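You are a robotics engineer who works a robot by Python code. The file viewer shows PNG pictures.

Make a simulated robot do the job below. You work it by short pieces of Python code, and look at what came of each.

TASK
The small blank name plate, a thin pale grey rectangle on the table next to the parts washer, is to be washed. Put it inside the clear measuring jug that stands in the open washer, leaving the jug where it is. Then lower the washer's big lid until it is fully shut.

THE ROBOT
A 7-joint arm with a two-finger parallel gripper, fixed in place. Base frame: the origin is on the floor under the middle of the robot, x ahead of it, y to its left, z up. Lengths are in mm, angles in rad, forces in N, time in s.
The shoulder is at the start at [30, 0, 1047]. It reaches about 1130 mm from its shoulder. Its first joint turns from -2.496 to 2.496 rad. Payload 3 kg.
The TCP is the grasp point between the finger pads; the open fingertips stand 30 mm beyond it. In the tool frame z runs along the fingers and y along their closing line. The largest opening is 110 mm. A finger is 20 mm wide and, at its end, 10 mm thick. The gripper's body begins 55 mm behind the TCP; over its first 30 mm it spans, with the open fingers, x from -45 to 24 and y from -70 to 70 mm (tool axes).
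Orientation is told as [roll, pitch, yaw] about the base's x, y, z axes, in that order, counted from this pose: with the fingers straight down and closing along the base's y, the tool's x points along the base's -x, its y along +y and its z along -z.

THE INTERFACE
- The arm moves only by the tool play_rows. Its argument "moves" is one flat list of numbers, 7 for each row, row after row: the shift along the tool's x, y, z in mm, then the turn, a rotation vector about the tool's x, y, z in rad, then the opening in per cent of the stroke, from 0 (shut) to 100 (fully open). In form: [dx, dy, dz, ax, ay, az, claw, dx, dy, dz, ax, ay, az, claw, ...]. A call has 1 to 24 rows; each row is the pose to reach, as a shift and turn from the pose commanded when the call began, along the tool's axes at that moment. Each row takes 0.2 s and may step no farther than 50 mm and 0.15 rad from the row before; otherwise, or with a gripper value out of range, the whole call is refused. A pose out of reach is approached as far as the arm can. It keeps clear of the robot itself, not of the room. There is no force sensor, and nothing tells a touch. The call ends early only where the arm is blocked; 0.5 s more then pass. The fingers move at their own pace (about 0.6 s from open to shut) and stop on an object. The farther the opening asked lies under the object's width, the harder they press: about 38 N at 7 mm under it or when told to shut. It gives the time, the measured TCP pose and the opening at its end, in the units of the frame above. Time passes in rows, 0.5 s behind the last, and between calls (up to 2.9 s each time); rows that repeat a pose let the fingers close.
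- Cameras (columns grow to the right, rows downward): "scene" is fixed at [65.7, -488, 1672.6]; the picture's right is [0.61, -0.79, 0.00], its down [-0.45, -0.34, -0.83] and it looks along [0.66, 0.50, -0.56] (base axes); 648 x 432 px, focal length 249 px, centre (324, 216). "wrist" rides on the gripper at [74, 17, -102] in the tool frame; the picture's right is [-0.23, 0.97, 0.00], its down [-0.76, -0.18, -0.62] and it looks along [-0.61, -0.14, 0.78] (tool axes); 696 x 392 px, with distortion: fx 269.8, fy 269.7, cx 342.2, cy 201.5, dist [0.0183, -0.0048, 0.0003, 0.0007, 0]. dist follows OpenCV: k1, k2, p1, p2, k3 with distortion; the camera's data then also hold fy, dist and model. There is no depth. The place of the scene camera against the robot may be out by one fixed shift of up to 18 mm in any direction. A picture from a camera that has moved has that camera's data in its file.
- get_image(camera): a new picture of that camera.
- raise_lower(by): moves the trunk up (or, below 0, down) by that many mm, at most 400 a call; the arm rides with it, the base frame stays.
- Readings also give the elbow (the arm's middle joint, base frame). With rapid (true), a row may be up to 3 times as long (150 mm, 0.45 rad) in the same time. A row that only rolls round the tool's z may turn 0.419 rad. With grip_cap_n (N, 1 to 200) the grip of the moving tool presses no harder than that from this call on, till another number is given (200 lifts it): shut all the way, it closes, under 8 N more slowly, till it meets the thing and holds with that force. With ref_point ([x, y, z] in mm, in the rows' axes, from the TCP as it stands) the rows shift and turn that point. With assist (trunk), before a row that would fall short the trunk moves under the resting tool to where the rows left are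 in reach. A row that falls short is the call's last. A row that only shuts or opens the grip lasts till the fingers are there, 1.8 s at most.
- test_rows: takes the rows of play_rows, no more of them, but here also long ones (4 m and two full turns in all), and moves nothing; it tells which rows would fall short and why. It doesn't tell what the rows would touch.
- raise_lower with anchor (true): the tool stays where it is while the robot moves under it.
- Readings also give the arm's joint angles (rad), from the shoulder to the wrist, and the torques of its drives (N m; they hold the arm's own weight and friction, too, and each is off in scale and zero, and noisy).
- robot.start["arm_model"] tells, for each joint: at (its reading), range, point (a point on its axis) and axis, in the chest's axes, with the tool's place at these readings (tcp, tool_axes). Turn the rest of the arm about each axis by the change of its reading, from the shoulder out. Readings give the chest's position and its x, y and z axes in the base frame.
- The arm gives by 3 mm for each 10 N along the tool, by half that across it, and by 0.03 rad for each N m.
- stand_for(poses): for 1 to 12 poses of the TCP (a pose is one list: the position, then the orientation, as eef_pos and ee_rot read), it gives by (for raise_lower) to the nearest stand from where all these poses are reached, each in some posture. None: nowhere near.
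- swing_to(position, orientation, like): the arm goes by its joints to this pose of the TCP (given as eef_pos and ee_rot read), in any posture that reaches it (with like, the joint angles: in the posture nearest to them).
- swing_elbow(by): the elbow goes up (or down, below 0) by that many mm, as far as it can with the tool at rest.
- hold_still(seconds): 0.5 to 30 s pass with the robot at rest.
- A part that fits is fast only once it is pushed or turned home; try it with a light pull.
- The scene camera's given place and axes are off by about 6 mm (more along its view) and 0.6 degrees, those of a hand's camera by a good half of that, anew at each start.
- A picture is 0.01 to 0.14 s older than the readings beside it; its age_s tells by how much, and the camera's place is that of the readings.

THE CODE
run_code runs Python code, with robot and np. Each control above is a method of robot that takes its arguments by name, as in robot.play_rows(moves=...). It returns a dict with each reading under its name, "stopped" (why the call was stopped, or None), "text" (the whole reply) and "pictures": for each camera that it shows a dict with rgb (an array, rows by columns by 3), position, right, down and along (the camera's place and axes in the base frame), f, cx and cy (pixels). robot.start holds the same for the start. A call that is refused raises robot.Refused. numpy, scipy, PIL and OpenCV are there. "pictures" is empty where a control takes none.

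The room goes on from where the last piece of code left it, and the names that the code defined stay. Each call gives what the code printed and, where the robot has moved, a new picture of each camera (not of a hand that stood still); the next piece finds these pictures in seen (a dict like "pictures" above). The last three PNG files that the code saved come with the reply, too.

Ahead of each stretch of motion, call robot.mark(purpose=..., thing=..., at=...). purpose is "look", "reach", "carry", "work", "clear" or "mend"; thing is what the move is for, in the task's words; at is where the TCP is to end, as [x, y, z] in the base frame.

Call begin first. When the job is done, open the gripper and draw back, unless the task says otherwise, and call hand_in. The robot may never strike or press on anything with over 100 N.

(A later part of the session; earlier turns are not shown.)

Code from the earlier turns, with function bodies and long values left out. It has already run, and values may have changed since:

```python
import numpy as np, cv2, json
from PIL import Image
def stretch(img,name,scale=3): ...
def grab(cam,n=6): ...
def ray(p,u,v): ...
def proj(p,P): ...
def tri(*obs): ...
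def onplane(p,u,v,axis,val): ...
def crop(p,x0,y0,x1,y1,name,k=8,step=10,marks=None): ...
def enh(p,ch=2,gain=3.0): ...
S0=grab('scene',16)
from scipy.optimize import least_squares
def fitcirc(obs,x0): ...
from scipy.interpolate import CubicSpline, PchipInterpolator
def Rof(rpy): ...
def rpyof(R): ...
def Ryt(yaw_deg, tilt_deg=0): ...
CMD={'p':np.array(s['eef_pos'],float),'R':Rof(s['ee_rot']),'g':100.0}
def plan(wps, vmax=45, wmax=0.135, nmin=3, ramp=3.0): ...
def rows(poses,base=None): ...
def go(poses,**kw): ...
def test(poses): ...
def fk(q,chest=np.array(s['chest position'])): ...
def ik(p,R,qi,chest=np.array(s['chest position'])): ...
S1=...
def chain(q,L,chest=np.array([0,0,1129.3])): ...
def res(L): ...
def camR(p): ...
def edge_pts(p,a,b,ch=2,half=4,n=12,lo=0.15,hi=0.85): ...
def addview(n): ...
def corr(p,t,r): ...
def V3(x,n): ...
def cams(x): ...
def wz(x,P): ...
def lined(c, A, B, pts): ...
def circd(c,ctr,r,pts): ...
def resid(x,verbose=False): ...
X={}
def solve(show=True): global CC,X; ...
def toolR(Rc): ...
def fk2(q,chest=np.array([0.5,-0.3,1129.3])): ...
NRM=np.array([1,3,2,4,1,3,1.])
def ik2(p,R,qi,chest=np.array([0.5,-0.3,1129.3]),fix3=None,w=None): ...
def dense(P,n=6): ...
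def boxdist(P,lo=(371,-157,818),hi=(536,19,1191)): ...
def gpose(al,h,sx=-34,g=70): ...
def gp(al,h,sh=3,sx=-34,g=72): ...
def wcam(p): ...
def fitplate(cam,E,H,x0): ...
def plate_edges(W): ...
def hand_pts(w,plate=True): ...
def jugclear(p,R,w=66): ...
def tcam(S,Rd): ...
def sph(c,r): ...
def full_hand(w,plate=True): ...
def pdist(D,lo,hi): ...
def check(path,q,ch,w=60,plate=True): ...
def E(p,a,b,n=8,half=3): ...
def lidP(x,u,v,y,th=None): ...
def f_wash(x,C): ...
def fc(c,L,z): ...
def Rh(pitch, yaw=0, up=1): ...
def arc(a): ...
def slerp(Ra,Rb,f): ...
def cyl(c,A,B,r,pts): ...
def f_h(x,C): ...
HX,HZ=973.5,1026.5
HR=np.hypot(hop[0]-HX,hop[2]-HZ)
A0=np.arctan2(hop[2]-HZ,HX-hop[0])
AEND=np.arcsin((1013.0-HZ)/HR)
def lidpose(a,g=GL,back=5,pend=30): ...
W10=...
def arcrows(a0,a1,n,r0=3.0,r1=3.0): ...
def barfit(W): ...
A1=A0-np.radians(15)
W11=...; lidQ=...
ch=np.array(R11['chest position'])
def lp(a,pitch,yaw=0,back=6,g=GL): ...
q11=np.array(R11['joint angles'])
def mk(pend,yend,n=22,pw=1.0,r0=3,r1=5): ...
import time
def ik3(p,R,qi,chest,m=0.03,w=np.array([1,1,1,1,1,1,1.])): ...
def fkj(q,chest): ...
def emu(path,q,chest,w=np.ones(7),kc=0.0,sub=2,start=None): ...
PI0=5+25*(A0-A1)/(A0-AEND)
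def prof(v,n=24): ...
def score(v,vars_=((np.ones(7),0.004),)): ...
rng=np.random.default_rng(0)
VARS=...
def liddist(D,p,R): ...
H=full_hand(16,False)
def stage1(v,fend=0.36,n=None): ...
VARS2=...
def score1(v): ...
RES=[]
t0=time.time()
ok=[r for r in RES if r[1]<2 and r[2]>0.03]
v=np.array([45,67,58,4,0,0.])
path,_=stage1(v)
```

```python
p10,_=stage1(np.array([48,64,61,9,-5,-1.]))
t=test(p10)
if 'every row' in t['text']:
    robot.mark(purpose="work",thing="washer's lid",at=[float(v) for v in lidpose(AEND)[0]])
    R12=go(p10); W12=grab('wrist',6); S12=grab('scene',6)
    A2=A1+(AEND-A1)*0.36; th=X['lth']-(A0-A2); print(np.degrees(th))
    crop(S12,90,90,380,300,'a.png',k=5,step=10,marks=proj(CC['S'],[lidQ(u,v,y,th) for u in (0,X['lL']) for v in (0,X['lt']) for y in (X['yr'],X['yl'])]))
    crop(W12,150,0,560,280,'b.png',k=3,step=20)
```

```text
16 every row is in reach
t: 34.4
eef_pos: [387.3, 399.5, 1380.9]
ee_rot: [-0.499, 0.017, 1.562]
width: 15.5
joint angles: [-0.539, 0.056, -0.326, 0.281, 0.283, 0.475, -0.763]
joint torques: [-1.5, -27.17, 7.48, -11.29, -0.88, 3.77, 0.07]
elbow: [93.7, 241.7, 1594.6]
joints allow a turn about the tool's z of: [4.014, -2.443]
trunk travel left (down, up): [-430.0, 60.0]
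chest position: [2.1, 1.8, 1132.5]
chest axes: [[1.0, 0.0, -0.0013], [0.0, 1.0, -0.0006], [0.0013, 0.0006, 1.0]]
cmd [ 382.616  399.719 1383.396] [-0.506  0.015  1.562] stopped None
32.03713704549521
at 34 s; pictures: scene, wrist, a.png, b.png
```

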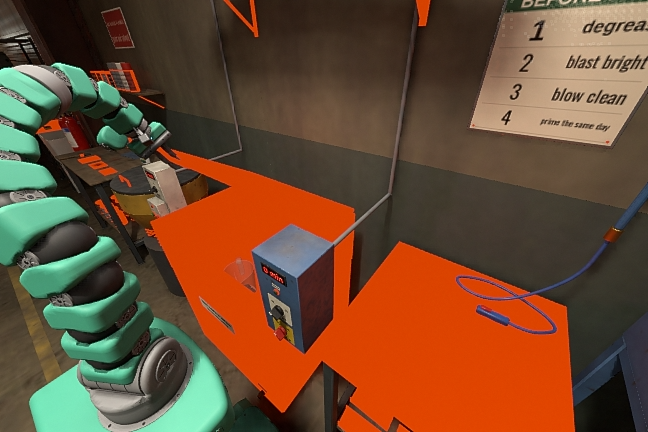

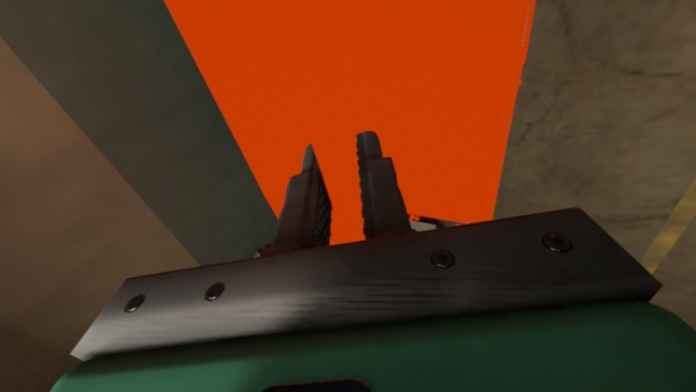

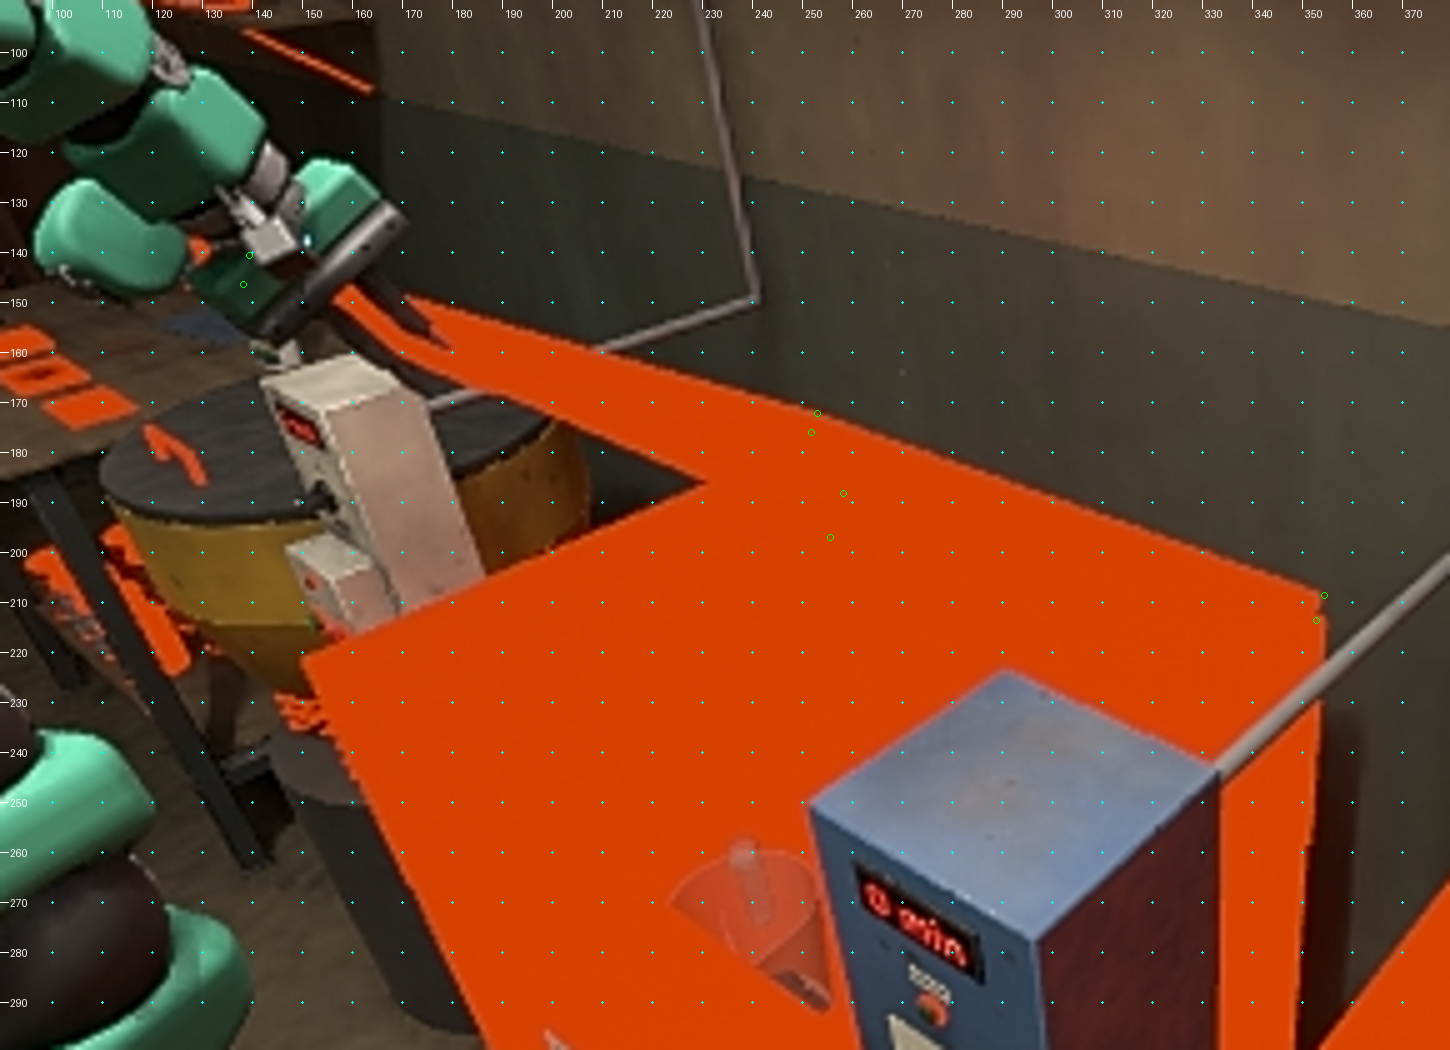

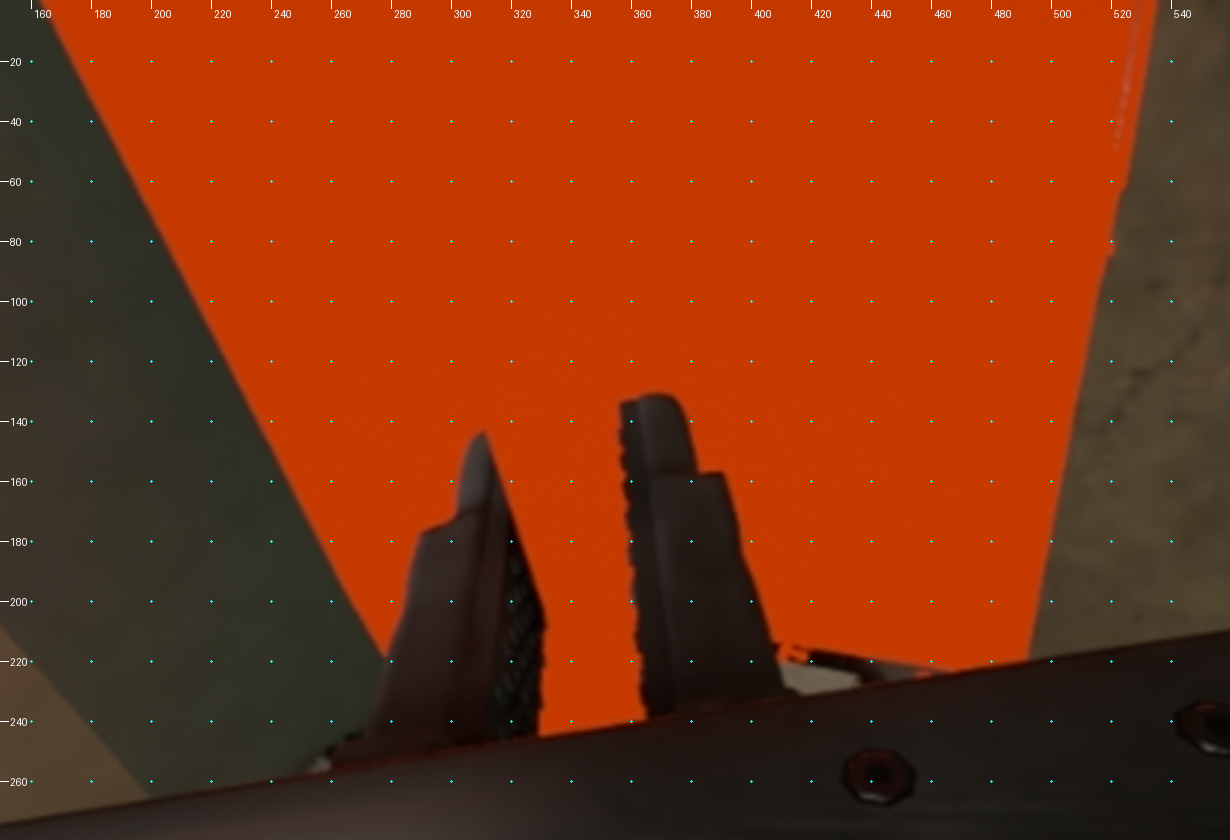

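```python
T=CC['T']
for nm,W in (('W10',W10),('W11',W11),('W12',W12)):
    pts=E(W,(314,150),(329,195),n=8,half=5) 
    r=least_squares(lambda x:cyl(T,np.array([0,0,x[0]]),np.array([50,0,x[0]]),8.0,pts),[5.]); print(nm,r.x,np.std(r.fun),pts[[0,-1]].tolist())
pts=E(S12,(182,166),(228,184.7),n=10)
r=least_squares(lambda x:lined(CC['S'],lidQ(X['lL'],0,100,x[0]),lidQ(X['lL'],0,700,x[0]),pts),[0.55]); th12=r.x[0]; print('lid angle',np.degrees(th12),np.std(r.fun))
b=arc(th12-(X['lth']-A0)); Rm=Rof(R12['ee_rot']); print('bar',b,'in tool',Rm.T@(b-np.array(R12['eef_pos'])))
# bar from the hand: on the pads' middle plane at the known radius
for hr in (684,686,688):
    z=least_squares(lambda x:[np.linalg.norm((np.array(R12['eef_pos'])+x[0]*Rm[:,2])[[0,2]]-[HX,HZ])-hr],[0.]).x; print(hr,z)
```

```text
W10 [7.] 0.19303309896349002 [[318.20459360869825, 152.59846879710057], [330.35629698367745, 190.54790100544085]]
W11 [6.7] 0.1620127317586534 [[318.0969782696225, 152.63434057679248], [330.3238483521045, 190.55871721596517]]
W12 [-0.1] 0.1104763475772346 [[314.6110137730818, 153.79632874230606], [326.9638075937643, 191.67873080207858]]
lid angle 32.03674233813182 0.516174045545407
bar [ 385.   399.6 1379. ] in tool [-0.1  2.9  0.6]
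684 [1.2]
686 [-1.2]
688 [-3.5]
at 34 s; pictures: none, as the robot has not moved
```

```python
HR=685.0
AF=np.arcsin((1009.0-HZ)/HR)
n=17; k=np.arange(n)+0.5; w=np.minimum(1,np.minimum((k+0.2)/3,((n-k+0.1)/6)**1.15)); f=np.cumsum(w)/w.sum()
p11=[lp(A2+(AF-A2)*x,61+(42-61)*x,-1*(1-x),back=5*max(0,1-(i+1)/3)+0.5*min(1,(i+1)/3)) for i,x in enumerate(f)]
em=emu(p11,R12['joint angles'],np.array(R12['chest position']),np.ones(7),0.004)
for (q,er),(p,R,g) in zip(em,p11): print(p,np.round(q,2).tolist(),round(er,1),'hand-lid %.0f washer %.0f'%(liddist(H@R.T+p,p-5*R[:,2],R),pdist(H@R.T+p,(340,22,0),(980,777,1000))))
t=test(p11)
if 'every row' in t['text'] and max(e for _,e in em)<1:
    robot.mark(purpose="work",thing="washer's lid",at=[float(v) for v in p11[-1][0]])
    R13=go(p11); W13=grab('wrist',8); S13=grab('scene',10)
    crop(S13,120,150,380,350,'a.png',k=5,step=10,marks=proj(CC['S'],[lidQ(u,v,y,0) for u in (0,X['lL']) for v in (0,X['lt']) for y in (X['yr'],X['yl'])]))
    Image.fromarray(W13['rgb']).resize((1392,784),Image.BICUBIC).save('b.png')
```

```text
[ 380.5  399.7 1375.4] [-0.56, 0.05, -0.34, 0.3, 0.3, 0.46, -0.76] 0.0 hand-lid 20 washer 340
[ 372.6  399.7 1358.9] [-0.6, 0.04, -0.36, 0.32, 0.32, 0.44, -0.75] 0.0 hand-lid 18 washer 324
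[ 360.5  399.6 1333.1] [-0.65, 0.03, -0.38, 0.35, 0.35, 0.4, -0.73] 0.0 hand-lid 17 washer 298
[ 347.3  399.6 1305.3] [-0.72, 0.03, -0.42, 0.39, 0.39, 0.37, -0.71] 0.0 hand-lid 17 washer 270
[ 335.5  399.6 1276.9] [-0.8, 0.02, -0.45, 0.42, 0.43, 0.34, -0.68] 0.0 hand-lid 17 washer 242
[ 324.9  399.6 1248. ] [-0.88, 0.03, -0.48, 0.45, 0.47, 0.31, -0.65] 0.0 hand-lid 17 washer 213
[ 315.6  399.6 1218.7] [-0.96, 0.04, -0.5, 0.47, 0.51, 0.28, -0.61] 0.0 hand-lid 17 washer 185
[ 307.6  399.6 1189. ] [-1.03, 0.05, -0.53, 0.5, 0.54, 0.25, -0.56] 0.0 hand-lid 17 washer 157
[ 301.   399.6 1158.9] [-1.1, 0.07, -0.55, 0.52, 0.58, 0.22, -0.52] 0.0 hand-lid 17 washer 129
[ 295.8  399.6 1128.6] [-1.16, 0.09, -0.57, 0.53, 0.61, 0.2, -0.46] 0.0 hand-lid 18 washer 101
[ 291.9  399.6 1098.1] [-1.21, 0.12, -0.58, 0.55, 0.64, 0.17, -0.41] 0.0 hand-lid 18 washer 76
[ 289.5  399.6 1069.7] [-1.24, 0.15, -0.6, 0.56, 0.67, 0.15, -0.35] 0.0 hand-lid 18 washer 55
[ 288.4  399.6 1047.1] [-1.26, 0.17, -0.62, 0.56, 0.7, 0.14, -0.3] 0.0 hand-lid 18 washer 43
[ 288.1  399.6 1030. ] [-1.27, 0.18, -0.63, 0.56, 0.68, 0.12, -0.24] 0.0 hand-lid 18 washer 29
[ 288.2  399.6 1018.2] [-1.28, 0.2, -0.63, 0.57, 0.64, 0.12, -0.18] 0.0 hand-lid 18 washer 21
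[ 288.3  399.6 1011.5] [-1.28, 0.2, -0.63, 0.57, 0.61, 0.11, -0.13] 0.0 hand-lid 18 washer 18
[ 288.4  399.6 1009.3] [-1.28, 0.21, -0.63, 0.57, 0.6, 0.11, -0.12] 0.0 hand-lid 18 washer 18
17 every row is in reach
t: 38.2
eef_pos: [290.1, 398.8, 1015.8]
ee_rot: [-0.841, -0.001, 1.571]
width: 15.4
joint angles: [-1.276, 0.206, -0.564, 0.565, 0.25, 0.096, 0.147]
joint torques: [-4.62, 20.35, 10.51, -11.83, 1.98, 0.32, 0.2]
elbow: [-51.5, 342.4, 1335.8]
joints allow a turn about the tool's z of: [3.142, -4.189]
trunk travel left (down, up): [-430.0, 60.0]
chest position: [1.0, 0.1, 1135.5]
chest axes: [[1.0, 0.0, -0.0007], [0.0, 1.0, 0.0003], [0.0007, -0.0003, 1.0]]
cmd [ 288.352  399.632 1009.335] [-0.838  0.     1.571] stopped None
at 38 s; pictures: scene, wrist, a.png, b.png
```

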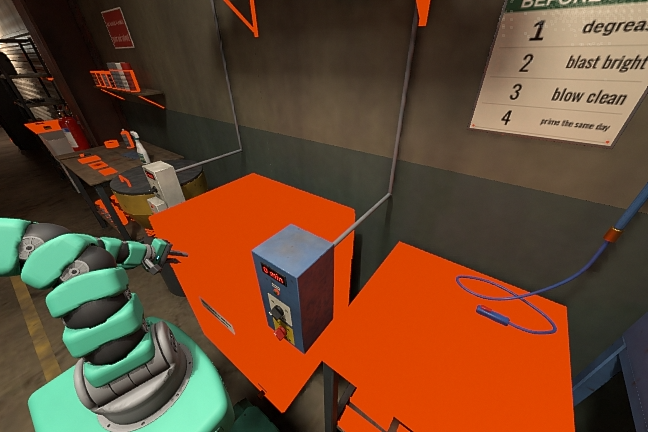

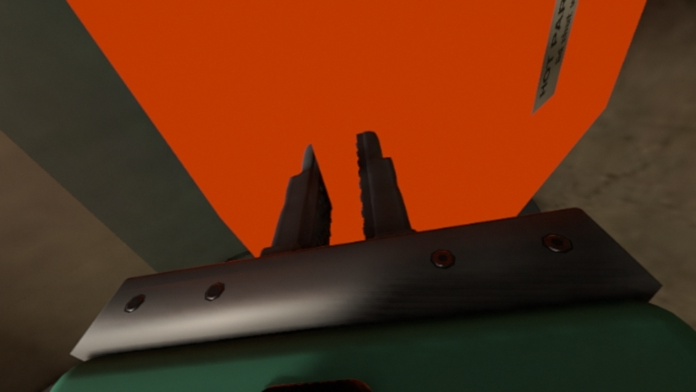

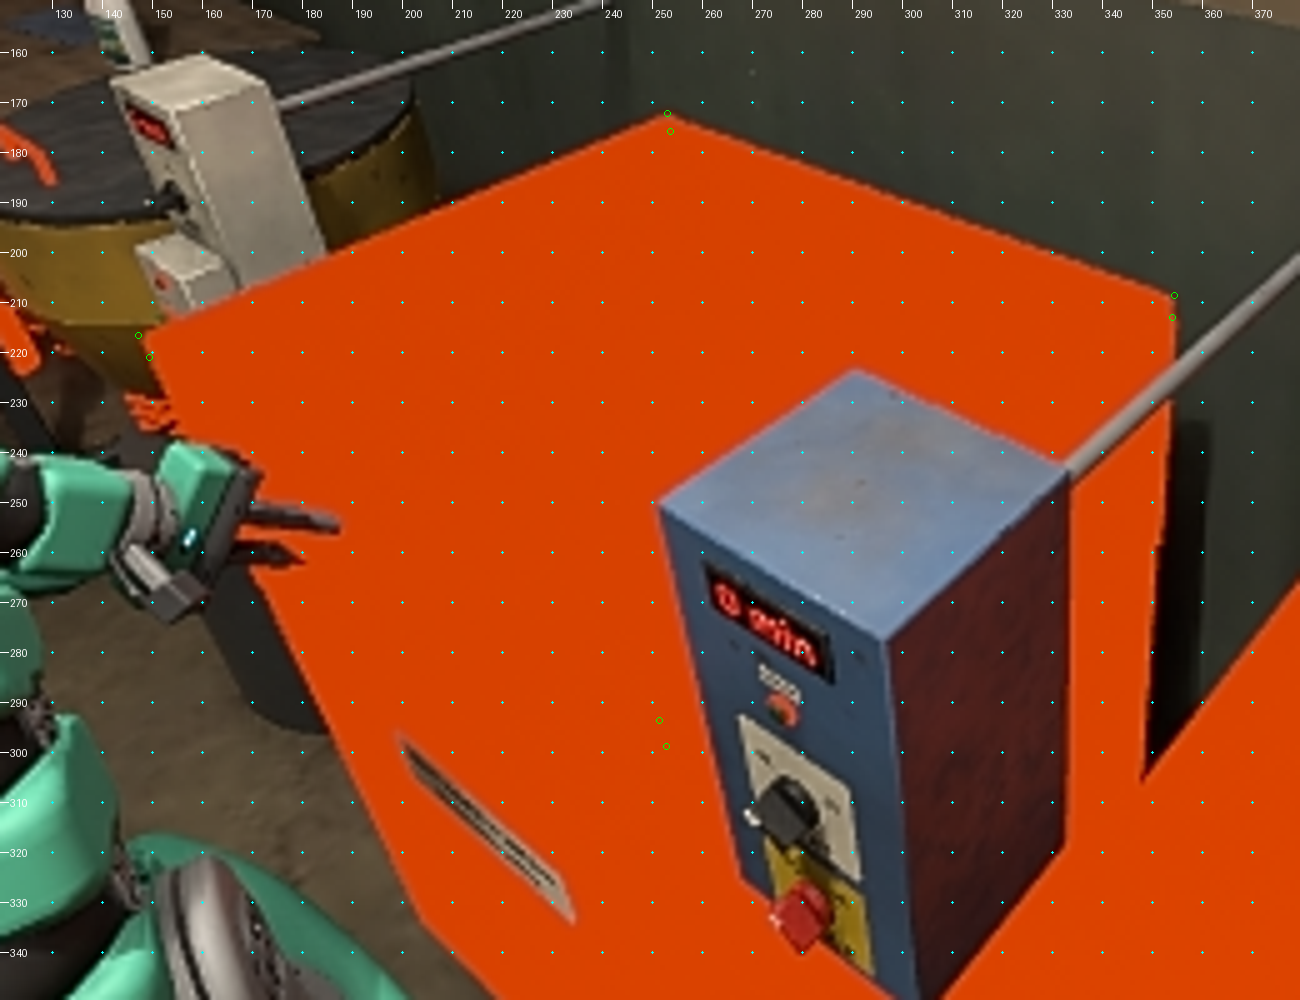

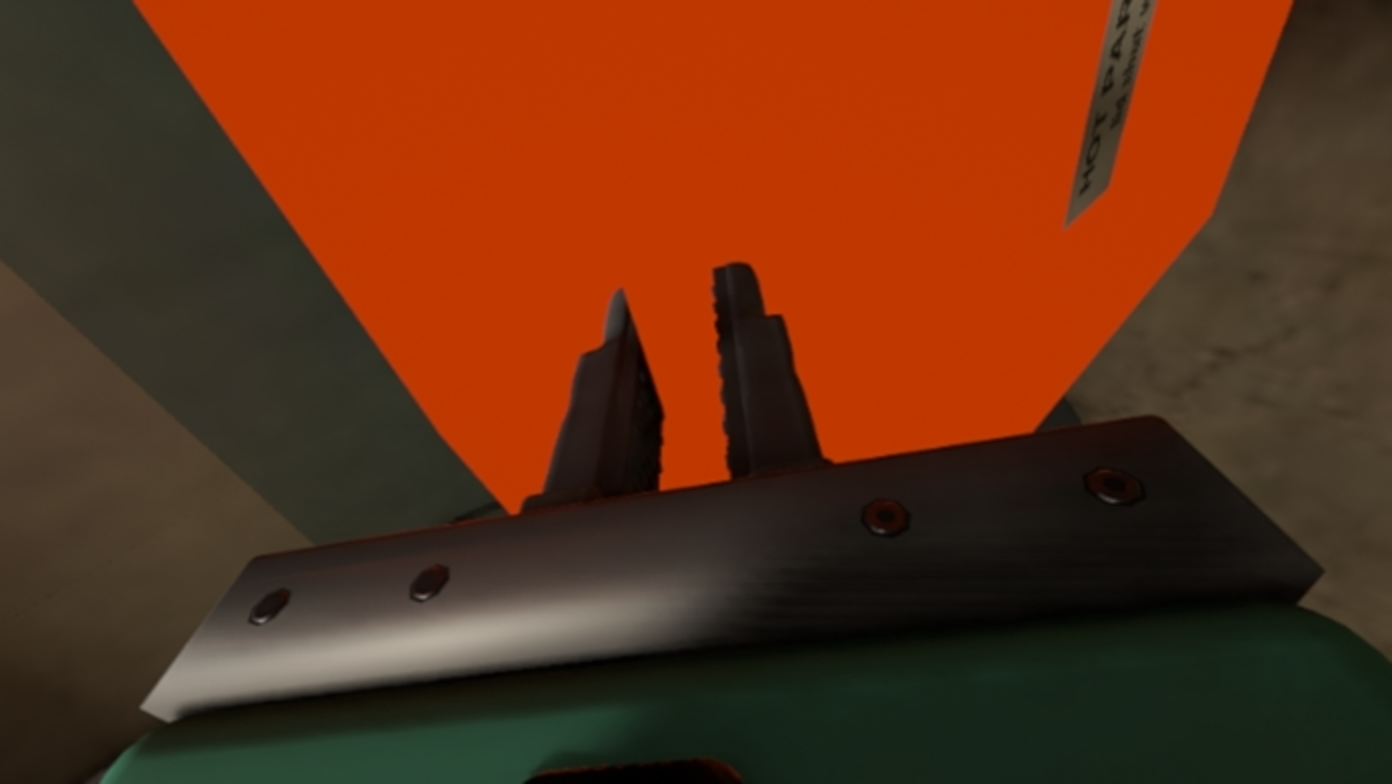

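```python
def lidangle(Sx):
    top=np.vstack([E(Sx,(150,215),(182,201.5),n=6),E(Sx,(209,190),(250,173),n=6)])
    r=least_squares(lambda x:lined(CC['S'],lidQ(0,X['lt']+x[1],X['yl'],x[0]),lidQ(X['lL'],X['lt']+x[1],X['yl'],x[0]),top),[0.,0.]); return np.degrees(r.x[0]),r.x[1]
print('lid angle, height offset',lidangle(S13))
tank=np.vstack([E(S0,(160,217),(184,206),n=6),E(S1,(209,195),(248,178),n=6)])
r=least_squares(lambda x:lined(CC['S'],lidQ(0,x[1],X['yl'],x[0]),lidQ(X['lL'],x[1],X['yl'],x[0]),tank),[0.,0.]); print('tank rim angle',np.degrees(r.x[0]),r.x[1])
Rc=CMD['R']; pa=np.array([289.0,399.6,1014.0])
save=dict(CMD); CMD.update(p=pa,g=30)
back=plan([(pa-45*Rc[:,2],Rc,36),(pa-80*Rc[:,2]+[0,15,65],Rh(50,0,-1),70)],vmax=30,ramp=2.2)
CMD.update(save)
p12=[((CMD['p']+pa)/2,Rc,22),(pa,Rc,30),(pa,Rc,30)]+back
for (q,er),(p,R,g) in zip(emu(p12,R13['joint angles'],np.array(R13['chest position']),np.ones(7),0.004),p12): print(p,round(g),np.round(q,2).tolist(),round(er,1))
t=test(p12)
```

```text
lid angle, height offset (np.float64(-0.04389263363603258), np.float64(1.6813390556363652))
tank rim angle 0.34934147996937615 -2.0014319382285533
[ 288.7  399.6 1011.7] 22 [-1.29, 0.21, -0.56, 0.57, 0.26, 0.1, 0.16] 0.0
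[ 289.   399.6 1014. ] 30 [-1.29, 0.21, -0.56, 0.57, 0.25, 0.1, 0.15] 0.0
[ 289.   399.6 1014. ] 30 [-1.29, 0.21, -0.56, 0.57, 0.25, 0.1, 0.15] 0.0
[ 281.1  399.6 1019.3] 31 [-1.31, 0.2, -0.56, 0.57, 0.25, 0.1, 0.15] 0.0
[ 264.5  399.6 1032.7] 34 [-1.36, 0.19, -0.55, 0.57, 0.25, 0.12, 0.15] 0.0
[ 250.1  400.  1054.3] 41 [-1.4, 0.17, -0.52, 0.57, 0.24, 0.14, 0.12] 0.0
[ 239.7  402.9 1078. ] 51 [-1.4, 0.15, -0.49, 0.56, 0.21, 0.16, 0.08] 0.0
[ 232.6  407.7 1102.7] 60 [-1.39, 0.12, -0.45, 0.55, 0.17, 0.18, 0.02] 0.0
[ 229.8  412.4 1123.3] 67 [-1.36, 0.11, -0.42, 0.54, 0.14, 0.2, -0.02] 0.0
[ 229.5  414.6 1132.5] 70 [-1.35, 0.1, -0.41, 0.53, 0.13, 0.21, -0.04] 0.0
10 every row is in reach
at 38 s; pictures: scene, wrist
```

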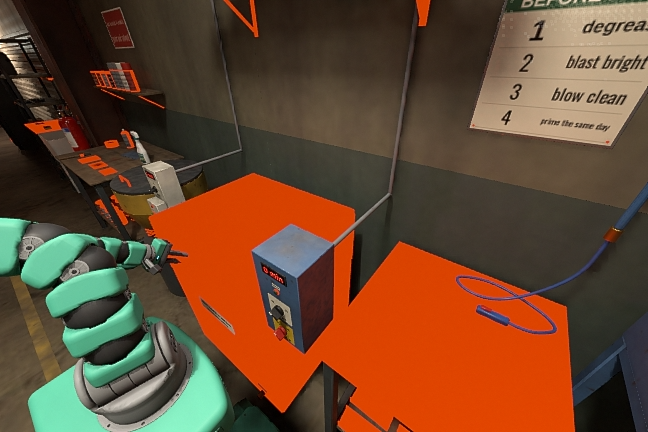

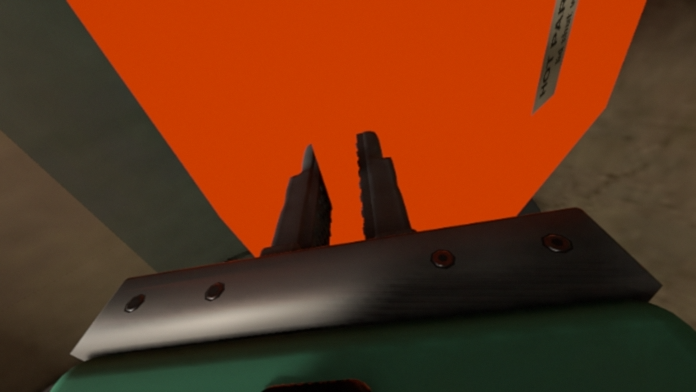

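```python
gs=[22,30,30,31,35,48,66,84,96,100]
p12=[(p,R,g) for (p,R,_),g in zip(p12,gs)]
robot.mark(purpose="clear",thing="washer's lid",at=[float(v) for v in p12[-1][0]])
R14=go(p12); W14=grab('wrist',8); S14=grab('scene',12)
print('lid angle, height offset',lidangle(S14))
crop(S14,120,150,380,350,'a.png',k=5,step=10,marks=proj(CC['S'],[lidQ(u,v,y,0) for u in (0,X['lL']) for v in (0,X['lt']) for y in (X['yr'],X['yl'])]))
d_=np.abs(S14['f32']-S0['f32']*S14['f32'][250:,420:].mean()/S0['f32'][250:,420:].mean()).max(2)
Image.fromarray(np.clip(d_*3,0,255).astype(np.uint8)).resize((1296,864)).save('b.png')
Image.fromarray(S14['rgb']).resize((1944,1296),Image.LANCZOS).save('c.png')
```

```text
t: 41.2
eef_pos: [230.1, 413.8, 1131.2]
ee_rot: [-0.697, 0.001, 1.572]
width: 110.0
joint angles: [-1.34, 0.103, -0.41, 0.532, 0.129, 0.211, -0.047]
joint torques: [0.47, -15.6, 1.71, -2.57, -0.82, -0.05, 0.13]
elbow: [-56.4, 288.3, 1469.6]
joints allow a turn about the tool's z of: [3.316, -3.665]
trunk travel left (down, up): [-430.0, 60.0]
chest position: [0.6, -0.9, 1135.8]
chest axes: [[1.0, 0.0, -0.0001], [0.0, 1.0, -0.0001], [0.0001, 0.0001, 1.0]]
cmd [ 229.548  414.6   1132.53 ] [-0.698  0.     1.571] stopped None
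lid angle, height offset (np.float64(-0.0017152903625531765), np.float64(1.587549726173022))
at 41 s; pictures: scene, wrist, a.png, b.png, c.png
```

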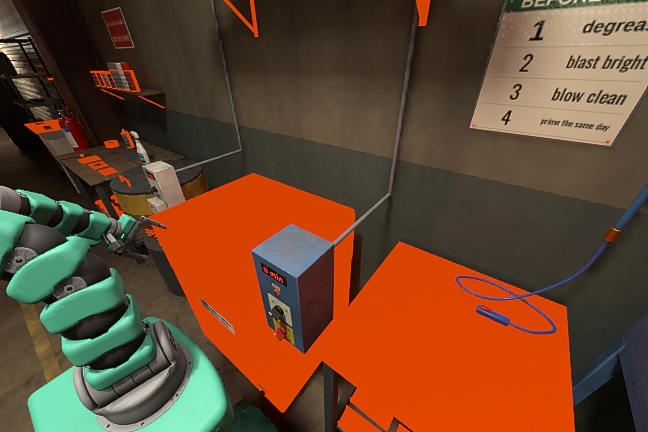

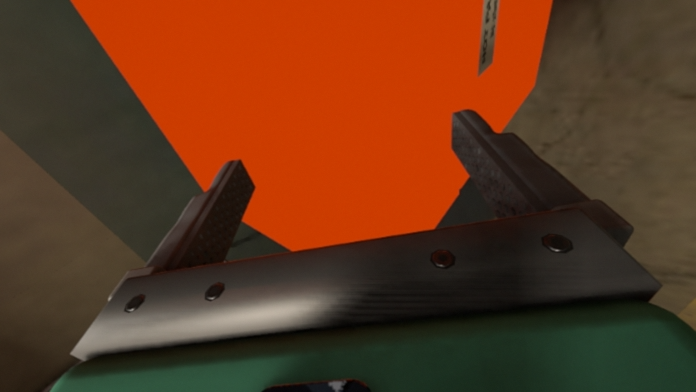

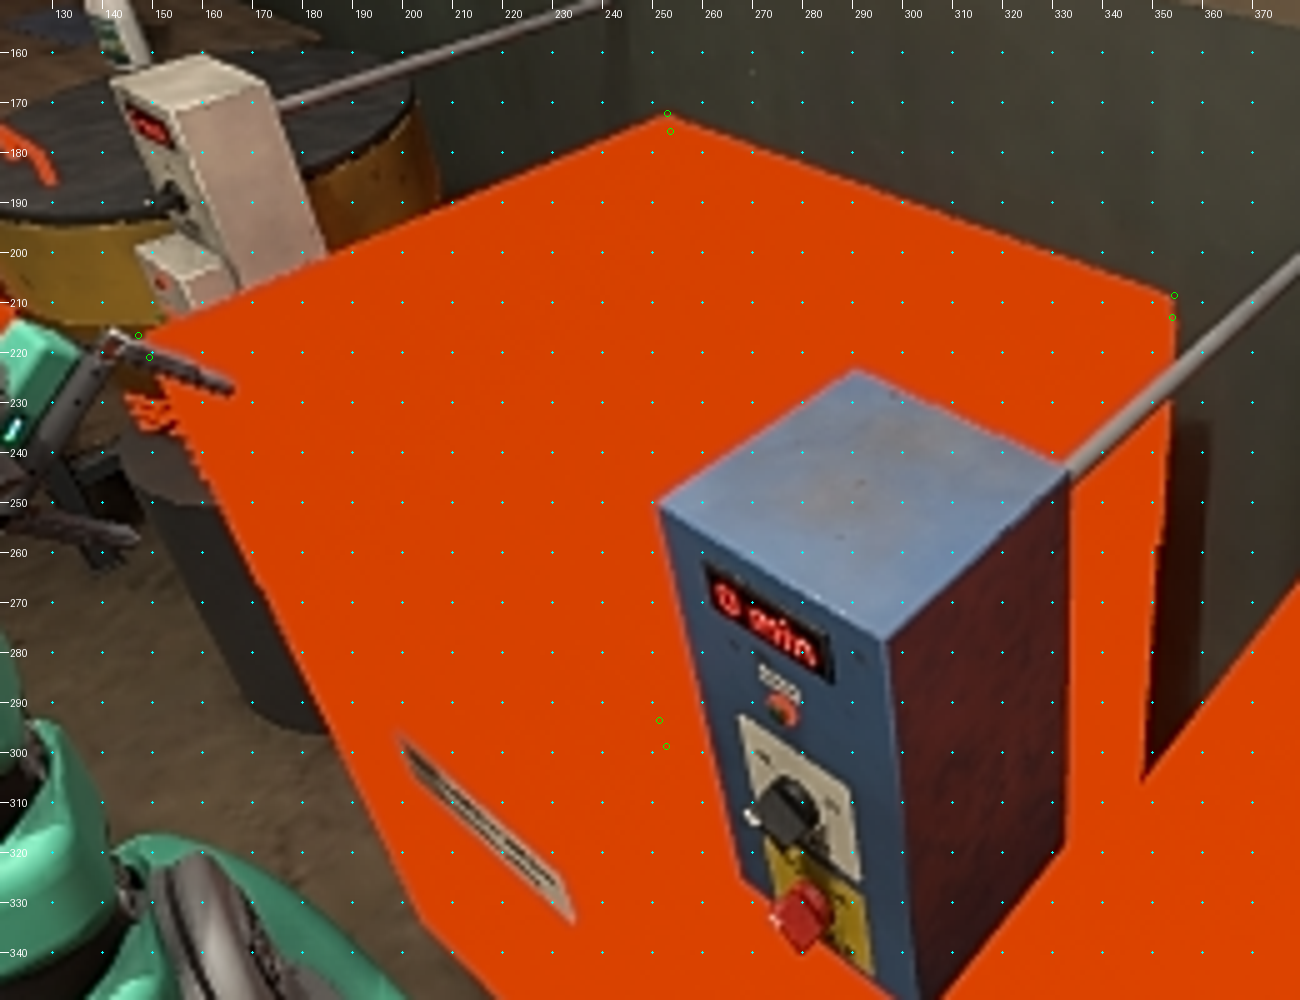

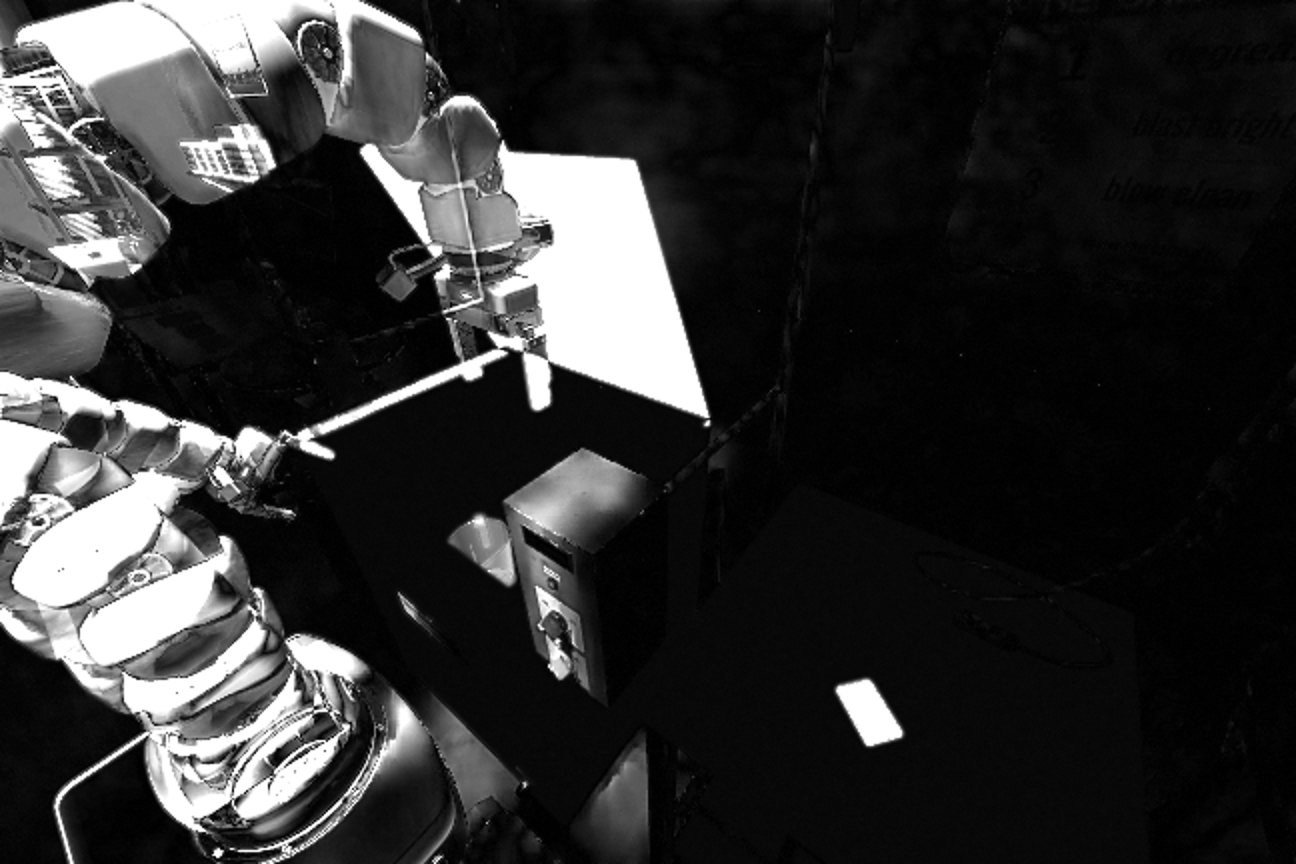

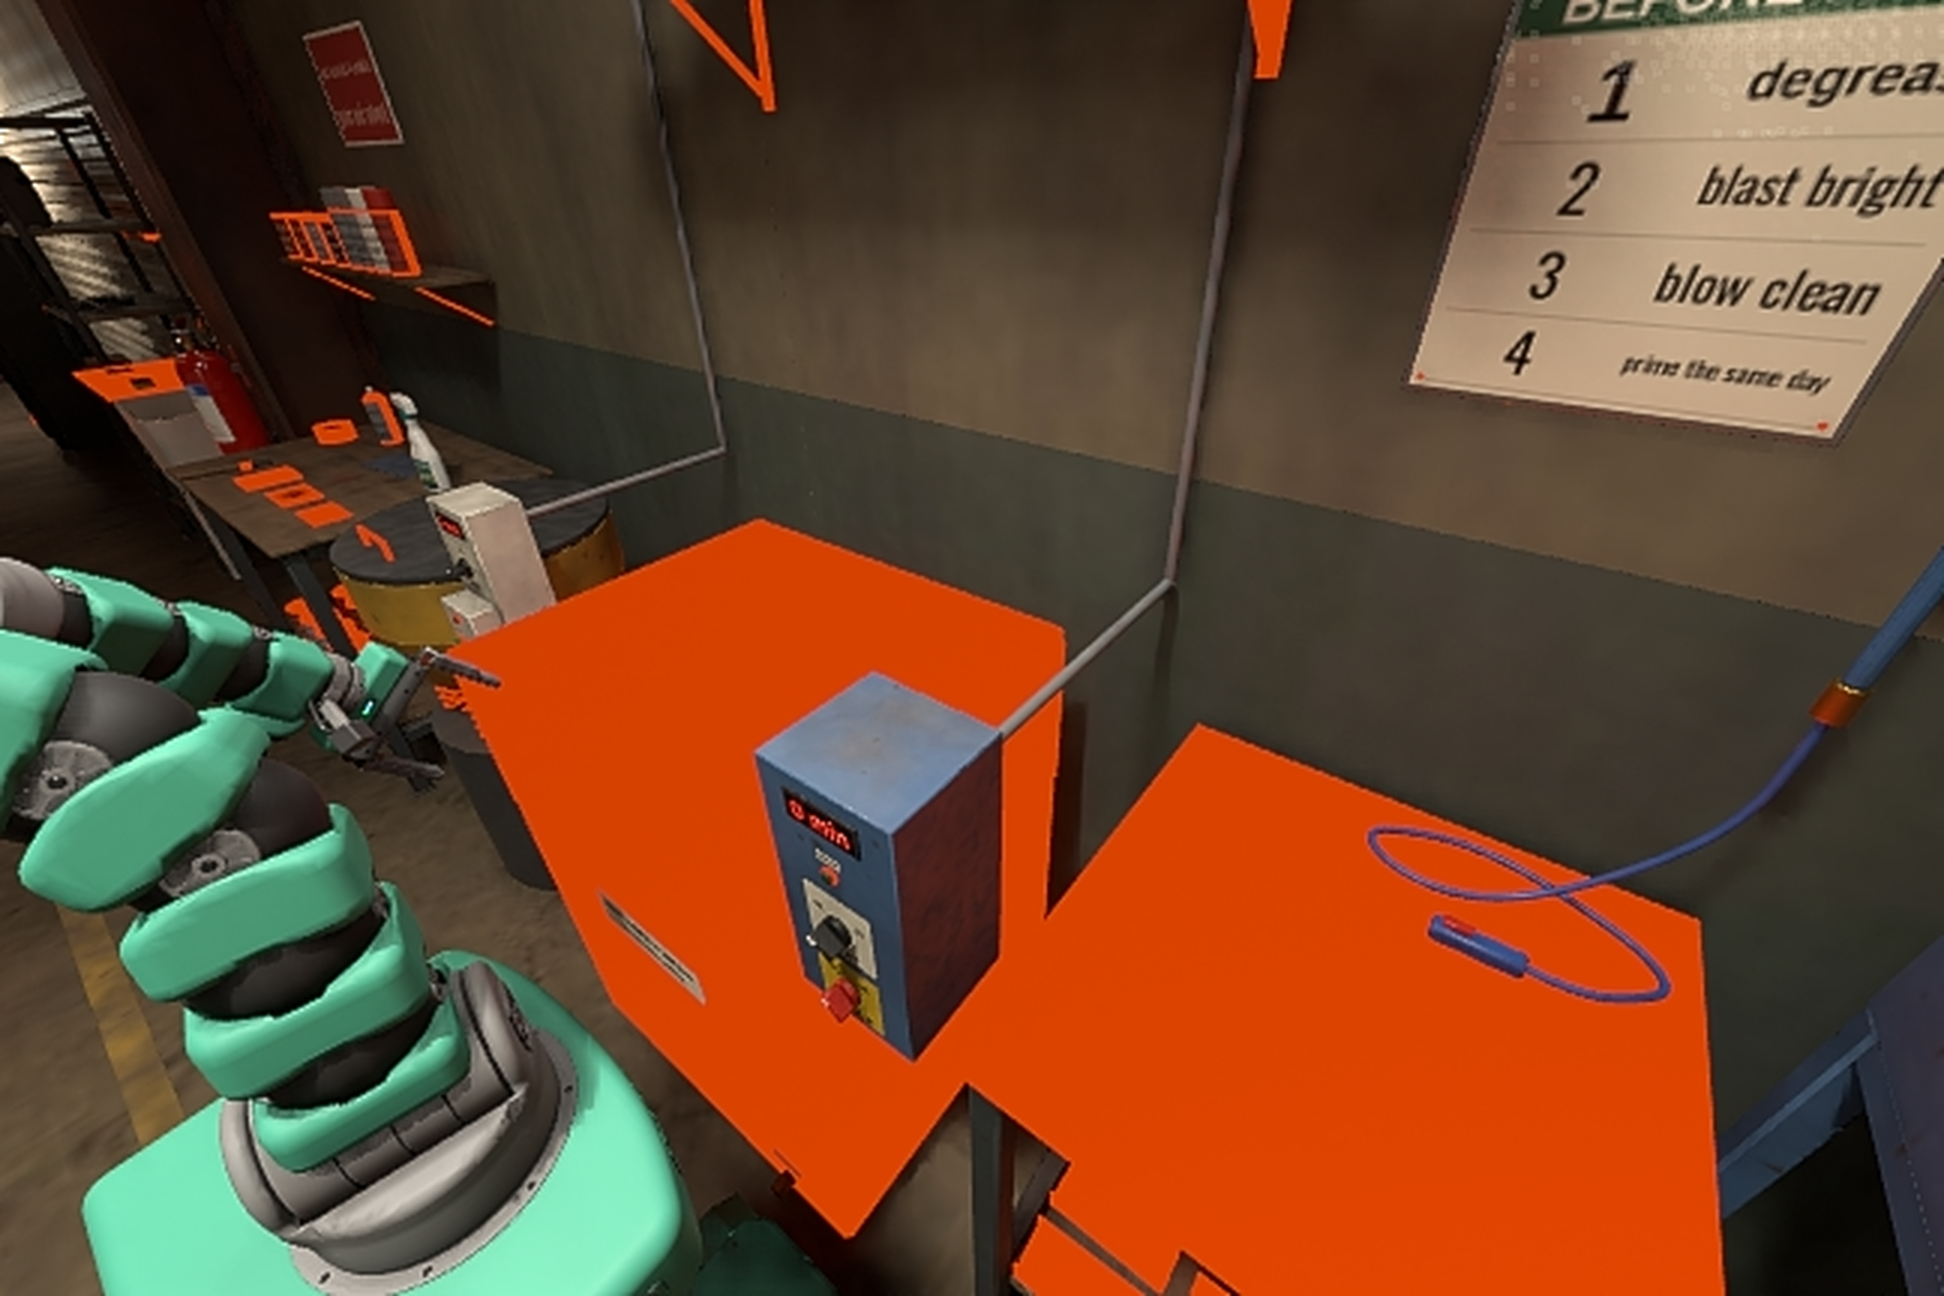

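Request:
hand_in()

```text
Handed in.
```

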